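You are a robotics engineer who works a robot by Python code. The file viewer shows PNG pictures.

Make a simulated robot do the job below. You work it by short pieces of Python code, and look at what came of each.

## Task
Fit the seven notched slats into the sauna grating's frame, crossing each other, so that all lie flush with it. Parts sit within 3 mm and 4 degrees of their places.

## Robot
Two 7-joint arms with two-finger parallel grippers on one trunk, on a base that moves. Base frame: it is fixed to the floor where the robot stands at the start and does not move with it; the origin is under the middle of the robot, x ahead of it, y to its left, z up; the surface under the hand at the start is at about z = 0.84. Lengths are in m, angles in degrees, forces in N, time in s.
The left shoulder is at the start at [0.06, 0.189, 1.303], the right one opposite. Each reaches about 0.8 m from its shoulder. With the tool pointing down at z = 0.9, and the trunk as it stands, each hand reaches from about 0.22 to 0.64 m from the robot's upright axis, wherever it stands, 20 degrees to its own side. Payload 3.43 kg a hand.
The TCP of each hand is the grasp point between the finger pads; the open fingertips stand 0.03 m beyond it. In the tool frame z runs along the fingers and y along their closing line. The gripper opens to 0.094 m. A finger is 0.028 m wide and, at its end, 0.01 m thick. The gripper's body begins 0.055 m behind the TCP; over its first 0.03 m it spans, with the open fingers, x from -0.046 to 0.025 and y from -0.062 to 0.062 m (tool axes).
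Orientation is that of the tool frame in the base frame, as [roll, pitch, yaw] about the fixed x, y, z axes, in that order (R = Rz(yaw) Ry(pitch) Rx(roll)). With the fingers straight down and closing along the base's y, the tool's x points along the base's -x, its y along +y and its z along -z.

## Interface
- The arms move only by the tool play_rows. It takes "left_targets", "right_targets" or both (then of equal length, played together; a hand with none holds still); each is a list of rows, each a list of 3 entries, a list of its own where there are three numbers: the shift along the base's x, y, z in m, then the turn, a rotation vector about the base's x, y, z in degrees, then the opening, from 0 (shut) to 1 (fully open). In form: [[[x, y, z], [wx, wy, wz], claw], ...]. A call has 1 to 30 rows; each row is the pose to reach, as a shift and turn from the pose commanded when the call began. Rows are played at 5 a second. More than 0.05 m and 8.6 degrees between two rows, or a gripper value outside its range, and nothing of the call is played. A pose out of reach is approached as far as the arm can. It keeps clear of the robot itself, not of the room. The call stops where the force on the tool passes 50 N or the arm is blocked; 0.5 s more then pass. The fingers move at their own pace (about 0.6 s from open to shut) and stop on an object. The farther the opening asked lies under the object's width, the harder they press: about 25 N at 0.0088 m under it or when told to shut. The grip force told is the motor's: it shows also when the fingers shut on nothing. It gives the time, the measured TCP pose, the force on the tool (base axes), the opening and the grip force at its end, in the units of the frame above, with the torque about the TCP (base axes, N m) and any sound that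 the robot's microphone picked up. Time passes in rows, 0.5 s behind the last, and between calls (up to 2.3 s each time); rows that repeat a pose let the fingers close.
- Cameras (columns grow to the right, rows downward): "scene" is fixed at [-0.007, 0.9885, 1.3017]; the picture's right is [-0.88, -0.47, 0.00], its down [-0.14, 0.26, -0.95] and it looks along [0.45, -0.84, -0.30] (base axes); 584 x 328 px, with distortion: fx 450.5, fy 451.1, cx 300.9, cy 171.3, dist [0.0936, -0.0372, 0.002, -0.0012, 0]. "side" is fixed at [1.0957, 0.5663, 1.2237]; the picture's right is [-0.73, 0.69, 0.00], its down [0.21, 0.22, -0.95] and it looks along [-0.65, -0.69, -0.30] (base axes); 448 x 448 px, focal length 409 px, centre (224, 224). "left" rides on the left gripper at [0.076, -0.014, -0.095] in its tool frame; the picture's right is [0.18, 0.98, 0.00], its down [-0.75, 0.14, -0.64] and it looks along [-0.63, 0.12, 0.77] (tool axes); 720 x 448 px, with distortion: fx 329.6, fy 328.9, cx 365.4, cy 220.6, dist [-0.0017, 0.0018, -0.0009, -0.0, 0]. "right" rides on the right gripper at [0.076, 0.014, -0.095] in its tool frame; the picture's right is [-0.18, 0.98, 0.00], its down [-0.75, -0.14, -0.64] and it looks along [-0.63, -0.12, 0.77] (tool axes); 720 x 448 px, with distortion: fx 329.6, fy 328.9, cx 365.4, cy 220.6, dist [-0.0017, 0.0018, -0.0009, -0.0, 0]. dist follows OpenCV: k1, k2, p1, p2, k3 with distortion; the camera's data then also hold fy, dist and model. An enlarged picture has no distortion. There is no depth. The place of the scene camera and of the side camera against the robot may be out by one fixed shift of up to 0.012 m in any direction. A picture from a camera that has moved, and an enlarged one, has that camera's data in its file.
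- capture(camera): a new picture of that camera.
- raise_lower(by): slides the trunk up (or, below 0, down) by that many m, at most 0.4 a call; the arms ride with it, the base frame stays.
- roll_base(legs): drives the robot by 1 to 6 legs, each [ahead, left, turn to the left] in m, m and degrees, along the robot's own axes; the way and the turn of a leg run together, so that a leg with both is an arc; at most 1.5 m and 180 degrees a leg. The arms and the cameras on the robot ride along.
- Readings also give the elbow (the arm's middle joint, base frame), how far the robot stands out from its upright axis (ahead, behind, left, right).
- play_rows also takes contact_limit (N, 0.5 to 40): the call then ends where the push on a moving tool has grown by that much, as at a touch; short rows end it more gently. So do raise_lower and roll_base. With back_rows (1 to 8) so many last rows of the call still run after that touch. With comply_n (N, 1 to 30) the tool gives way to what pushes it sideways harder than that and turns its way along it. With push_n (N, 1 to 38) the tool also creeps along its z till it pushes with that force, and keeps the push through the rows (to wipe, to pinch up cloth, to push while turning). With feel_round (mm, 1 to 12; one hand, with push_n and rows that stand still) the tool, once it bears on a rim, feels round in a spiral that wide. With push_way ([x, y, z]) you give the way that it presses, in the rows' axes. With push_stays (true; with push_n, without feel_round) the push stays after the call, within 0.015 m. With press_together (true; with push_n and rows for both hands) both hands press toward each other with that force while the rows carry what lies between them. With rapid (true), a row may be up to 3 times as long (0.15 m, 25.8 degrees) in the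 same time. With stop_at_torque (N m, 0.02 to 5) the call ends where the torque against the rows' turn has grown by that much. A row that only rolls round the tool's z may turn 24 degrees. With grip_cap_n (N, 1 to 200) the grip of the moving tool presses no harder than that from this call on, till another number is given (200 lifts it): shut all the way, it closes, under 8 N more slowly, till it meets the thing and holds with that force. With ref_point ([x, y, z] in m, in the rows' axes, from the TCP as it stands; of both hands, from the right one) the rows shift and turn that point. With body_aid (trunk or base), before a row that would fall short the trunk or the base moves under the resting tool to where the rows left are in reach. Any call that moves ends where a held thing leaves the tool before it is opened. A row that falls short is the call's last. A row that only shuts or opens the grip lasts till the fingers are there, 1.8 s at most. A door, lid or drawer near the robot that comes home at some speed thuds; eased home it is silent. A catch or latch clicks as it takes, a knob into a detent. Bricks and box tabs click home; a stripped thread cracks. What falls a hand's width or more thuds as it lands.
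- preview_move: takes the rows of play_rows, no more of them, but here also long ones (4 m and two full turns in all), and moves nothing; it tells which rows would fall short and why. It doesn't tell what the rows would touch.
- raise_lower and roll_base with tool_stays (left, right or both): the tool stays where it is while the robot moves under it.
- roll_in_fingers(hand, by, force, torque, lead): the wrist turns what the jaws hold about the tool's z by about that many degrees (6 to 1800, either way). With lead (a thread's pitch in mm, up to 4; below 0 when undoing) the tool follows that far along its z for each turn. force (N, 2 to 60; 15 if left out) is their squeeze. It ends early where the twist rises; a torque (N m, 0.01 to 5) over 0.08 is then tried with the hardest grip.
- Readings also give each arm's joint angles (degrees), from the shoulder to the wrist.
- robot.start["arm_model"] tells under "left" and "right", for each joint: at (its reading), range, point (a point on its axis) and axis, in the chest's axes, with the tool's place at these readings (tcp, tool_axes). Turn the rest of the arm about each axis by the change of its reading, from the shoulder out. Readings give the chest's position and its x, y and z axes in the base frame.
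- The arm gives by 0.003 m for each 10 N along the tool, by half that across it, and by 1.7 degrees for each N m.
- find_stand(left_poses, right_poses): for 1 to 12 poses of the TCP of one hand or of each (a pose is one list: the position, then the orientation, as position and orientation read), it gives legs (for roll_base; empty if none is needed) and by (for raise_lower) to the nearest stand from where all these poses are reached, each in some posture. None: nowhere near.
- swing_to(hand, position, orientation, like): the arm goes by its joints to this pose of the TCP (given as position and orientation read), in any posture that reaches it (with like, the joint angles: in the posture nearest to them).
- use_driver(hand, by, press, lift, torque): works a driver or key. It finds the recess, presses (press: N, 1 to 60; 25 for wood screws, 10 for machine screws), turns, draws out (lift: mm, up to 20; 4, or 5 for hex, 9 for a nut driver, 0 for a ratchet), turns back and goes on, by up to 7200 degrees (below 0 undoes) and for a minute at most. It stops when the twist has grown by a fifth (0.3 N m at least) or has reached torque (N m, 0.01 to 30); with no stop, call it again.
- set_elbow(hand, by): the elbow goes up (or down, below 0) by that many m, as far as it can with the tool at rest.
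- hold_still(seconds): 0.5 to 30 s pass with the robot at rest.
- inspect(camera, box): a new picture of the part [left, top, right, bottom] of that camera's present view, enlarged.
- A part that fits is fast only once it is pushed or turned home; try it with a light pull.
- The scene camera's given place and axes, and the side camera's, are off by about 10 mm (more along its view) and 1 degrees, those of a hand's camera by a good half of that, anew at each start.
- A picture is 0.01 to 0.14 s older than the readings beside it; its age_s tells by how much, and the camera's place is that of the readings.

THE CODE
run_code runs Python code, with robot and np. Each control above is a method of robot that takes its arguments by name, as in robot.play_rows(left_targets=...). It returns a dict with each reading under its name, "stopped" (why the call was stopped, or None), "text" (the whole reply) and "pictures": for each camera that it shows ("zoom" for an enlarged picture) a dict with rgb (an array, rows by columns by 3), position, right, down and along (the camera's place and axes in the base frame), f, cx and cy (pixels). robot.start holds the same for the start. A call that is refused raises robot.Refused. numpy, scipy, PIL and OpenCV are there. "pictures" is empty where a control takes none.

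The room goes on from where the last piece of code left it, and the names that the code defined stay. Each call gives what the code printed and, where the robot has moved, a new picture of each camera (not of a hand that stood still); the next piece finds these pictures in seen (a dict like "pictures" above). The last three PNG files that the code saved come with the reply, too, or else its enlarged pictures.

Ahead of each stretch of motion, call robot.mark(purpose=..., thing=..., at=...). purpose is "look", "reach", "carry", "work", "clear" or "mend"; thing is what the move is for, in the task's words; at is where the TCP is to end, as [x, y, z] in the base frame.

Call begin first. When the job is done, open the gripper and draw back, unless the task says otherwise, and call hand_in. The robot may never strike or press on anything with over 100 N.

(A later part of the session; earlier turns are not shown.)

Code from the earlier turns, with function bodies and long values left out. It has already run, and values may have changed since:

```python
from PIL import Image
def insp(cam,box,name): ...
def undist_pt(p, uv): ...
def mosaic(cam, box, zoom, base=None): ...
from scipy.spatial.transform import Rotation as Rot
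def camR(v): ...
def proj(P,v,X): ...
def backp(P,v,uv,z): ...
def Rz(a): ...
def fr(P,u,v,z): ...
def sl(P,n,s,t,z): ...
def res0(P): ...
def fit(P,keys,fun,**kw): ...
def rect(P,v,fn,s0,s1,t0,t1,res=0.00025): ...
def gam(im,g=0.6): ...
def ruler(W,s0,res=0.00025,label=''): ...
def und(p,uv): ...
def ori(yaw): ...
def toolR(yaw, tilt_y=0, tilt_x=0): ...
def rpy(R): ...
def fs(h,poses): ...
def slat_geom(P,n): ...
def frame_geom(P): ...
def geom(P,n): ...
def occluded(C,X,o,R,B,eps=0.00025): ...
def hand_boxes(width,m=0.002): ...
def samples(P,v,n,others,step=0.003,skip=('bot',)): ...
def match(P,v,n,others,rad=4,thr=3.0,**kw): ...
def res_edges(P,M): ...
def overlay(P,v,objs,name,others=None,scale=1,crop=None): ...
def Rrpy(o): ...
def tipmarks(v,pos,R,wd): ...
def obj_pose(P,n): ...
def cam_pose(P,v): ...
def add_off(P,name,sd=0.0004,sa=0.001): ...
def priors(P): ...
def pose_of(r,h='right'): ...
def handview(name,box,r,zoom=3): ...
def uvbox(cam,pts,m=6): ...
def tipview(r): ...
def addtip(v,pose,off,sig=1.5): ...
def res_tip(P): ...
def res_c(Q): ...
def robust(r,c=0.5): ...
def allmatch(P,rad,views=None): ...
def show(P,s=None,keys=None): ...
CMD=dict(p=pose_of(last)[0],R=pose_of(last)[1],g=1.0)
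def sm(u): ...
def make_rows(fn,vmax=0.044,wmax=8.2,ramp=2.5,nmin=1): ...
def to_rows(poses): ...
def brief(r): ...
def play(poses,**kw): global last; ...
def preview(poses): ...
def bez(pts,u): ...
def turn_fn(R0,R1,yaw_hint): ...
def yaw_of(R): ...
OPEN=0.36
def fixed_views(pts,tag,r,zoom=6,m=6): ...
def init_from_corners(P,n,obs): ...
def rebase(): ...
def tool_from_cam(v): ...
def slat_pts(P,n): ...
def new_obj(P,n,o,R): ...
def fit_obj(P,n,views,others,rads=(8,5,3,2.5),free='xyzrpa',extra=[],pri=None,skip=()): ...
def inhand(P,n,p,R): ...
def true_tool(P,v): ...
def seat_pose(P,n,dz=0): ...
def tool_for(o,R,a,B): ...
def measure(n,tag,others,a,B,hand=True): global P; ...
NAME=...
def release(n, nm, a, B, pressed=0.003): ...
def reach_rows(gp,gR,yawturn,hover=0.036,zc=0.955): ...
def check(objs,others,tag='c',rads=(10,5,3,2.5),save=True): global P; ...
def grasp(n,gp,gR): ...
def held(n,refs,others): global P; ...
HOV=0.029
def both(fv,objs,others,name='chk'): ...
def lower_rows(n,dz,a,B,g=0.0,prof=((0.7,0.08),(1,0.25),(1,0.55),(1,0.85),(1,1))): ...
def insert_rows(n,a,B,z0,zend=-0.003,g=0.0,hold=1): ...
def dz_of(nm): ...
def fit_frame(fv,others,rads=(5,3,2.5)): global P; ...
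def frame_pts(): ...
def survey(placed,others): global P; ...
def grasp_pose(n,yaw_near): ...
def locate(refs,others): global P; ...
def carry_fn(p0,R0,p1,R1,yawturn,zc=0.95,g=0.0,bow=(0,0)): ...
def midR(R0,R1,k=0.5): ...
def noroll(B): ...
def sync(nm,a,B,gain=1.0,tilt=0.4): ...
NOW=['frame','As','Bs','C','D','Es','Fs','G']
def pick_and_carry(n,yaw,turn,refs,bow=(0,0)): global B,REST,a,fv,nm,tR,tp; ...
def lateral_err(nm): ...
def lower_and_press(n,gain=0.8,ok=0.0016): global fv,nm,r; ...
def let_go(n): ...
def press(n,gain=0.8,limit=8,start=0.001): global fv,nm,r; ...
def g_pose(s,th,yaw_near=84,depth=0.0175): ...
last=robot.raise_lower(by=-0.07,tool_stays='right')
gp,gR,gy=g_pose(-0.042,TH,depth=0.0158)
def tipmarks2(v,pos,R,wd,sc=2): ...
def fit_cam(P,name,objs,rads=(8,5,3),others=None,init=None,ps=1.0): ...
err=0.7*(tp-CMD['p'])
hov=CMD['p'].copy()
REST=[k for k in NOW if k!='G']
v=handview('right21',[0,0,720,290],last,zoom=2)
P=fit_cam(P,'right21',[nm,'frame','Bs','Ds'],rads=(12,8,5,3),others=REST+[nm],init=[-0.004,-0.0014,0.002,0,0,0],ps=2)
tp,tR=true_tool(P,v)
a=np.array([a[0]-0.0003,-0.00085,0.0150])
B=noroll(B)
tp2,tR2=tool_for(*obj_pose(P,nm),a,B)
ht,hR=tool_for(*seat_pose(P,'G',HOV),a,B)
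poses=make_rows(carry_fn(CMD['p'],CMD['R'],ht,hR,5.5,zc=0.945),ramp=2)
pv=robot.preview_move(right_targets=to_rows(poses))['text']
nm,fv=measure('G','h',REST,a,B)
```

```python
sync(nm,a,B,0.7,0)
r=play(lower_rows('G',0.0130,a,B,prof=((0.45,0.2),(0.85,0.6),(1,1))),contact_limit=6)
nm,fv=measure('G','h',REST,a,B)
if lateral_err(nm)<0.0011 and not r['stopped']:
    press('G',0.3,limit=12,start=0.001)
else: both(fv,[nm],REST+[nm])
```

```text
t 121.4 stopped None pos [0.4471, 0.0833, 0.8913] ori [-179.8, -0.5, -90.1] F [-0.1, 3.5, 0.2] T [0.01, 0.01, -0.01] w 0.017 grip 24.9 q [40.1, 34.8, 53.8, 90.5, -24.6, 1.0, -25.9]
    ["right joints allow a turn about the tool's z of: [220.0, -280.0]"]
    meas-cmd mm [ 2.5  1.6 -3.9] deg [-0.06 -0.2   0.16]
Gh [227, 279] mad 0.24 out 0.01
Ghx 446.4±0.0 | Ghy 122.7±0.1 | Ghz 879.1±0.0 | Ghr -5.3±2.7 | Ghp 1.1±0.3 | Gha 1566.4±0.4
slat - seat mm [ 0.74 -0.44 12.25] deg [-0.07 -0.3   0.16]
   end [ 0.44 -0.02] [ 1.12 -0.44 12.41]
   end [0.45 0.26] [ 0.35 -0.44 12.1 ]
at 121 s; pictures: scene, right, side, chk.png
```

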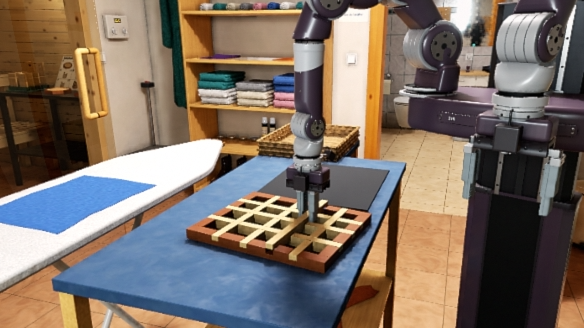

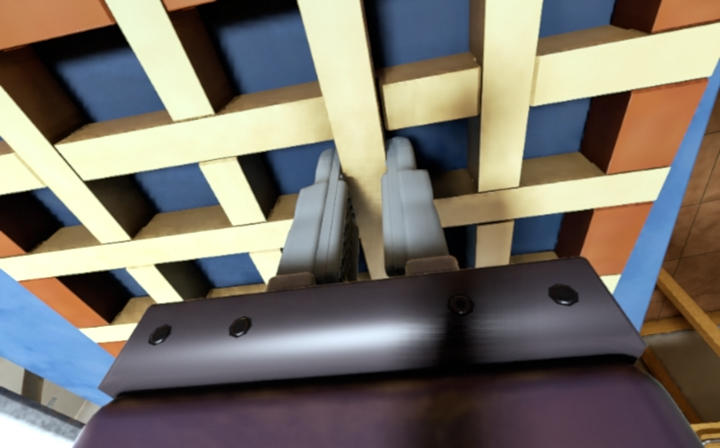

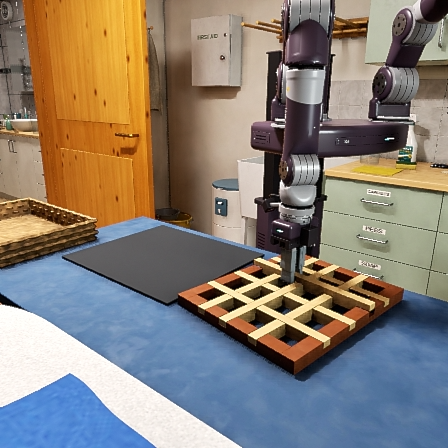

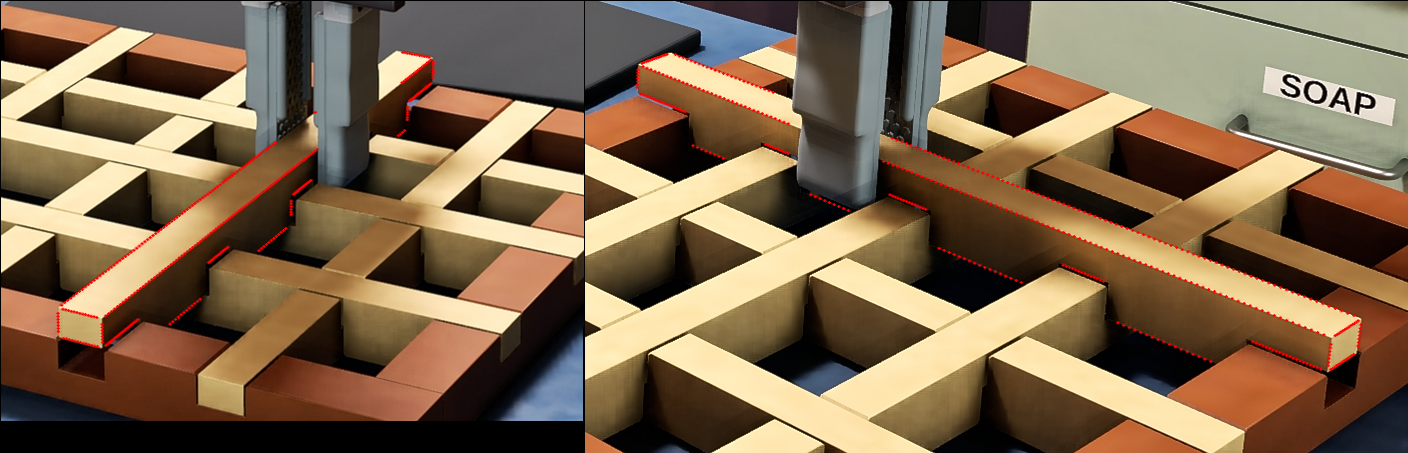

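```python
sync(nm,a,B,0.3,0)
CMD['p']=CMD['p']+np.array([0.0004,-0.0006,0])
robot.mark(purpose='work',thing=NAME['G']+': press it into its seats',at=[float(x) for x in tool_for(*seat_pose(P,'G'),a,B)[0]])
r=play(insert_rows('G',a,B,dz_of(nm)-0.0003,hold=1),contact_limit=12)
nm,fv=measure('G','h',REST,a,B)
fit_frame(fv,REST+[nm])
both(fv,['frame'],REST+[nm])
```

```text
t 123.3 stopped None pos [0.4452, 0.0843, 0.8805] ori [-179.8, -0.4, -90.1] F [2.0, 0.2, 5.6] T [0.03, -0.02, 0.04] w 0.017 grip 24.5 q [39.9, 35.9, 56.5, 86.7, -24.8, 1.0, -25.4]
    ["right joints allow a turn about the tool's z of: [220.0, -280.0]"]
    meas-cmd mm [0.6 2.6 1.3] deg [ 0.04 -0.2   0.16]
Gh [87, 135] mad 0.15 out 0.00
Ghx 445.9±0.1 | Ghy 122.6±0.1 | Ghz 866.8±0.0 | Ghr -3.6±3.6 | Ghp -0.1±0.4 | Gha 1564.7±0.8
slat - seat mm [ 0.2  -0.46 -0.04] deg [ 0.   -0.21  0.07]
   end [ 0.44 -0.02] [ 0.36 -0.46 -0.05]
   end [0.45 0.26] [ 0.04 -0.46 -0.03]
frame [219, 200] mad 0.18 moved [ 0.   -0.03 -0.01] at [ 0.4934  0.1227 -0.426 ]
at 123 s; pictures: scene, right, side, chk.png
```

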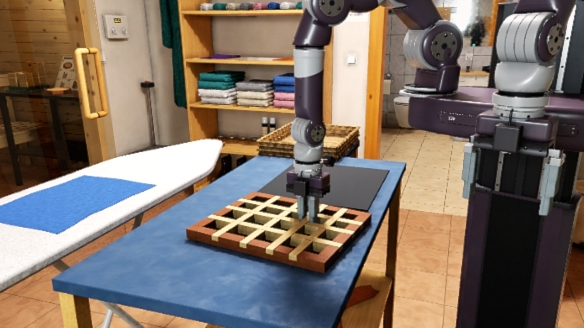

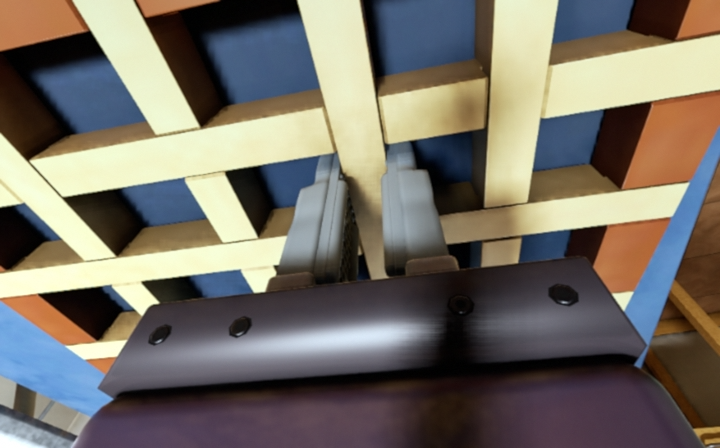

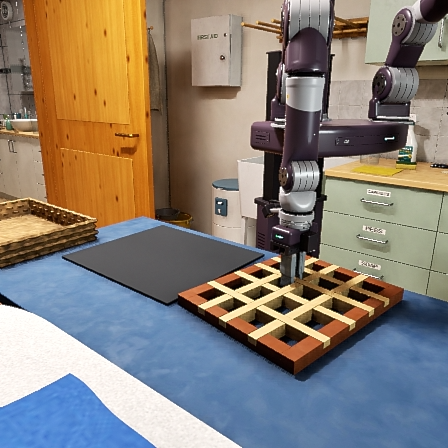

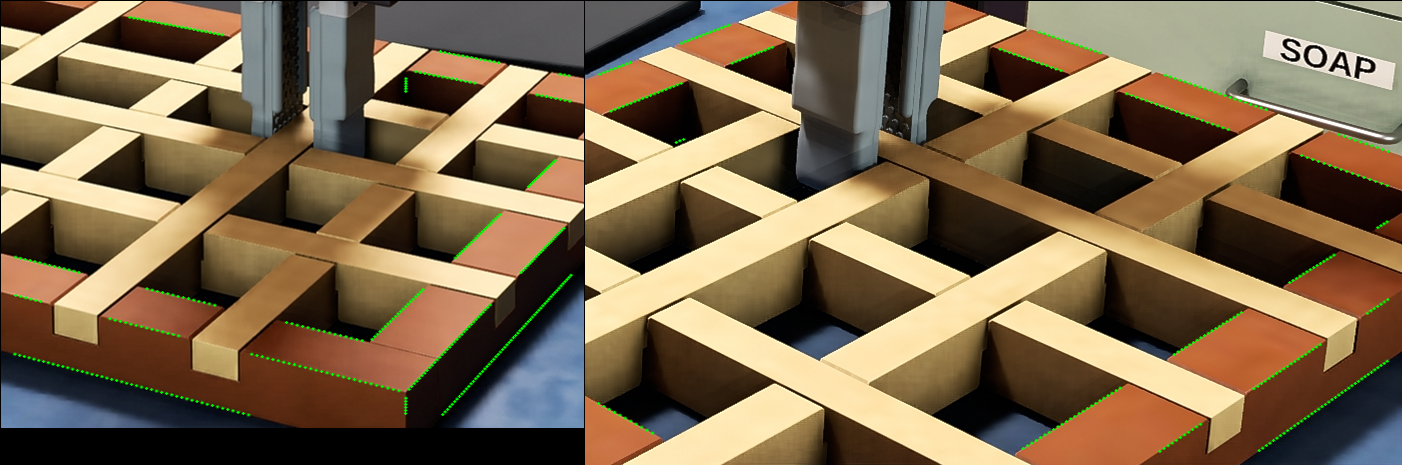

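```python
new_obj(P,'Gs',*obj_pose(P,nm)); NOW[NOW.index('G')]='Gs'
p=CMD['p']+[0,0,0.003]; R=CMD['R']; end=np.array([0.49,-0.03,1.04])
poses=[(p-[0,0,0.0005],R,OPEN),(p,R,OPEN),(p+[0,0,0.005],R,OPEN),(p+[0,0,0.018],R,OPEN),(p+[0,0,0.04],R,OPEN)]
q0=p+[0,0,0.04]
for u,g in [(0.22,0.55),(0.48,0.75),(0.72,0.95),(0.9,1),(1,1)]:
    poses.append((bez([q0,q0+[0,0,0.07],end],u),R,g))
pv=robot.preview_move(right_targets=to_rows(poses))['text']; print(pv); assert 'every row is in reach' in pv
robot.mark(purpose='clear',thing=NAME['G'],at=[float(x) for x in end])
play(poses)
fv=survey('EBAFCDG',NOW)
Image.fromarray(fv[0]['rgb']).save('fin1.png'); Image.fromarray(fv[1]['rgb']).save('fin2.png')
```

```text
every row is in reach
t 125.8 stopped None pos [0.4903, -0.0282, 1.039] ori [179.8, -0.3, -90.3] F [0.2, -0.7, 0.2] T [-0.01, -0.02, -0.01] w 0.0943 grip 0.0 q [64.4, 37.1, -4.0, 140.1, -1.9, 7.0, -72.7]
    ["right joints allow a turn about the tool's z of: [240.0, -100.0]"]
    meas-cmd mm [ 0.3  1.8 -1. ] deg [ 0.14  0.2  -0.04]
frame [694, 750] mad 0.22 moved [ 0.03 -0.03  0.  ] at [ 0.4934  0.1227 -0.4212]
E ends - seat mm [[0.1, 0.3, -0.1], [-0.1, 0.3, -0.0]] Es [127, 138] mad 0.20 out 0.02
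B ends - seat mm [[0.1, -0.1, 0.1], [0.1, 0.1, -0.1]] Bs [146, 162] mad 0.13 out 0.00
A ends - seat mm [[-0.1, 0.3, 0.0], [-0.1, 0.3, -0.1]] As [133, 126] mad 0.15 out 0.00
F ends - seat mm [[0.1, 0.1, 0.0], [0.1, -0.3, -0.0]] Fs [181, 168] mad 0.13 out 0.00
C ends - seat mm [[-0.0, 0.5, -0.0], [-0.2, 0.5, -0.0]] Cs [136, 147] mad 0.21 out 0.00
D ends - seat mm [[0.1, 0.2, -0.0], [0.1, -0.3, -0.0]] Ds [184, 173] mad 0.13 out 0.00
G ends - seat mm [[0.4, -0.4, -0.0], [0.1, -0.4, -0.0]] Gs [129, 153] mad 0.12 out 0.00
at 126 s; pictures: scene, right, side, fin1.png, fin2.png
```

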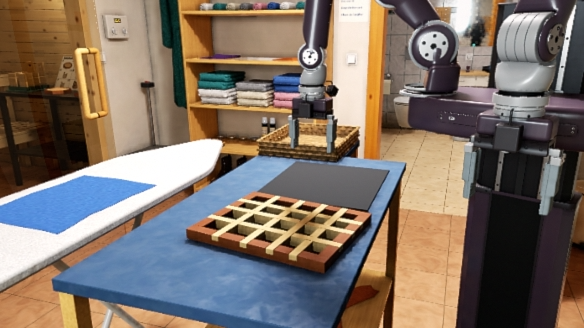

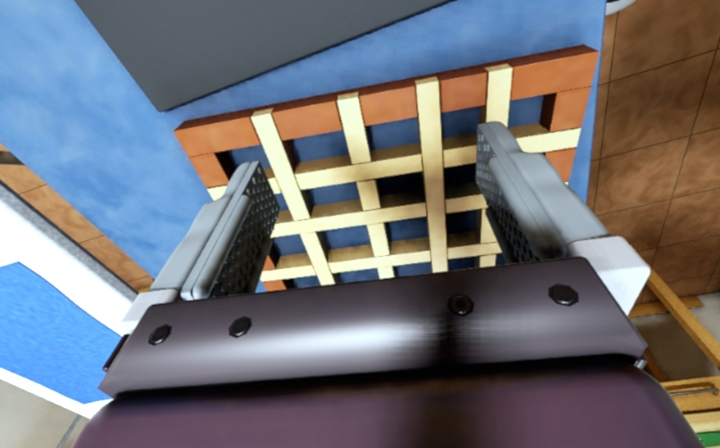

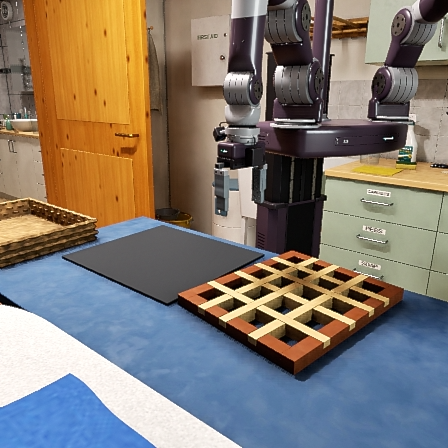

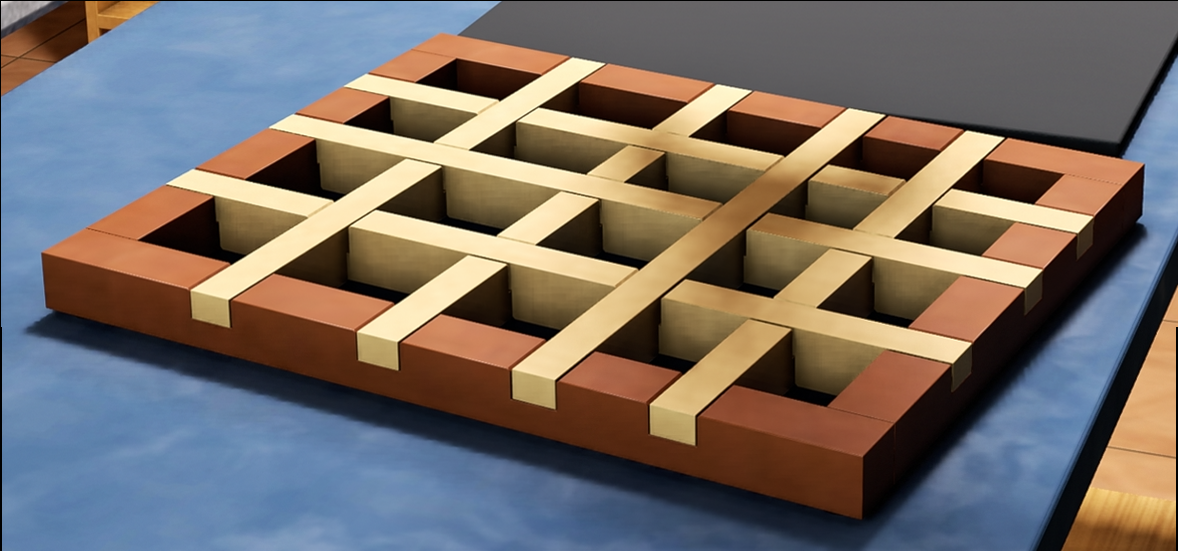

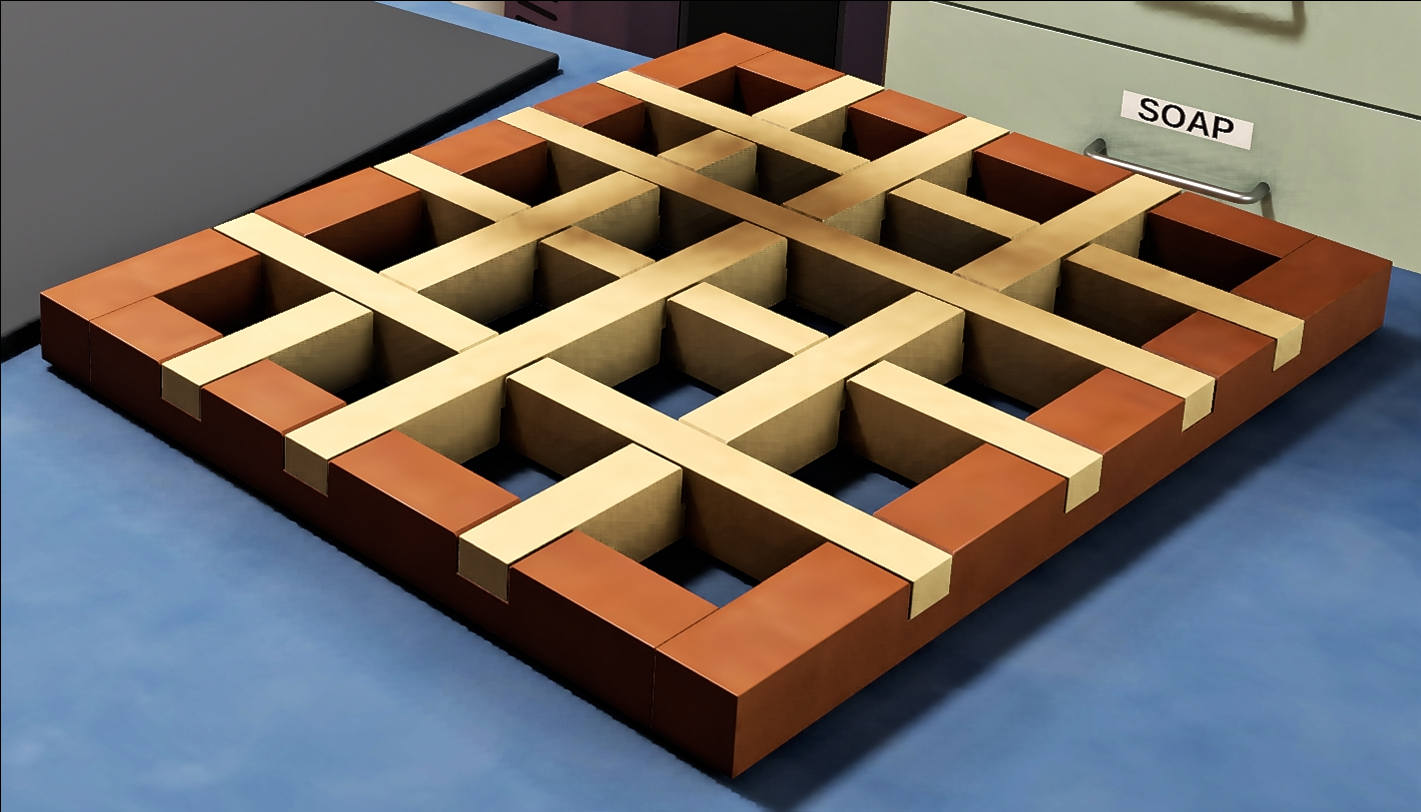

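Request:
hand_in()

```text
Handed in.
```

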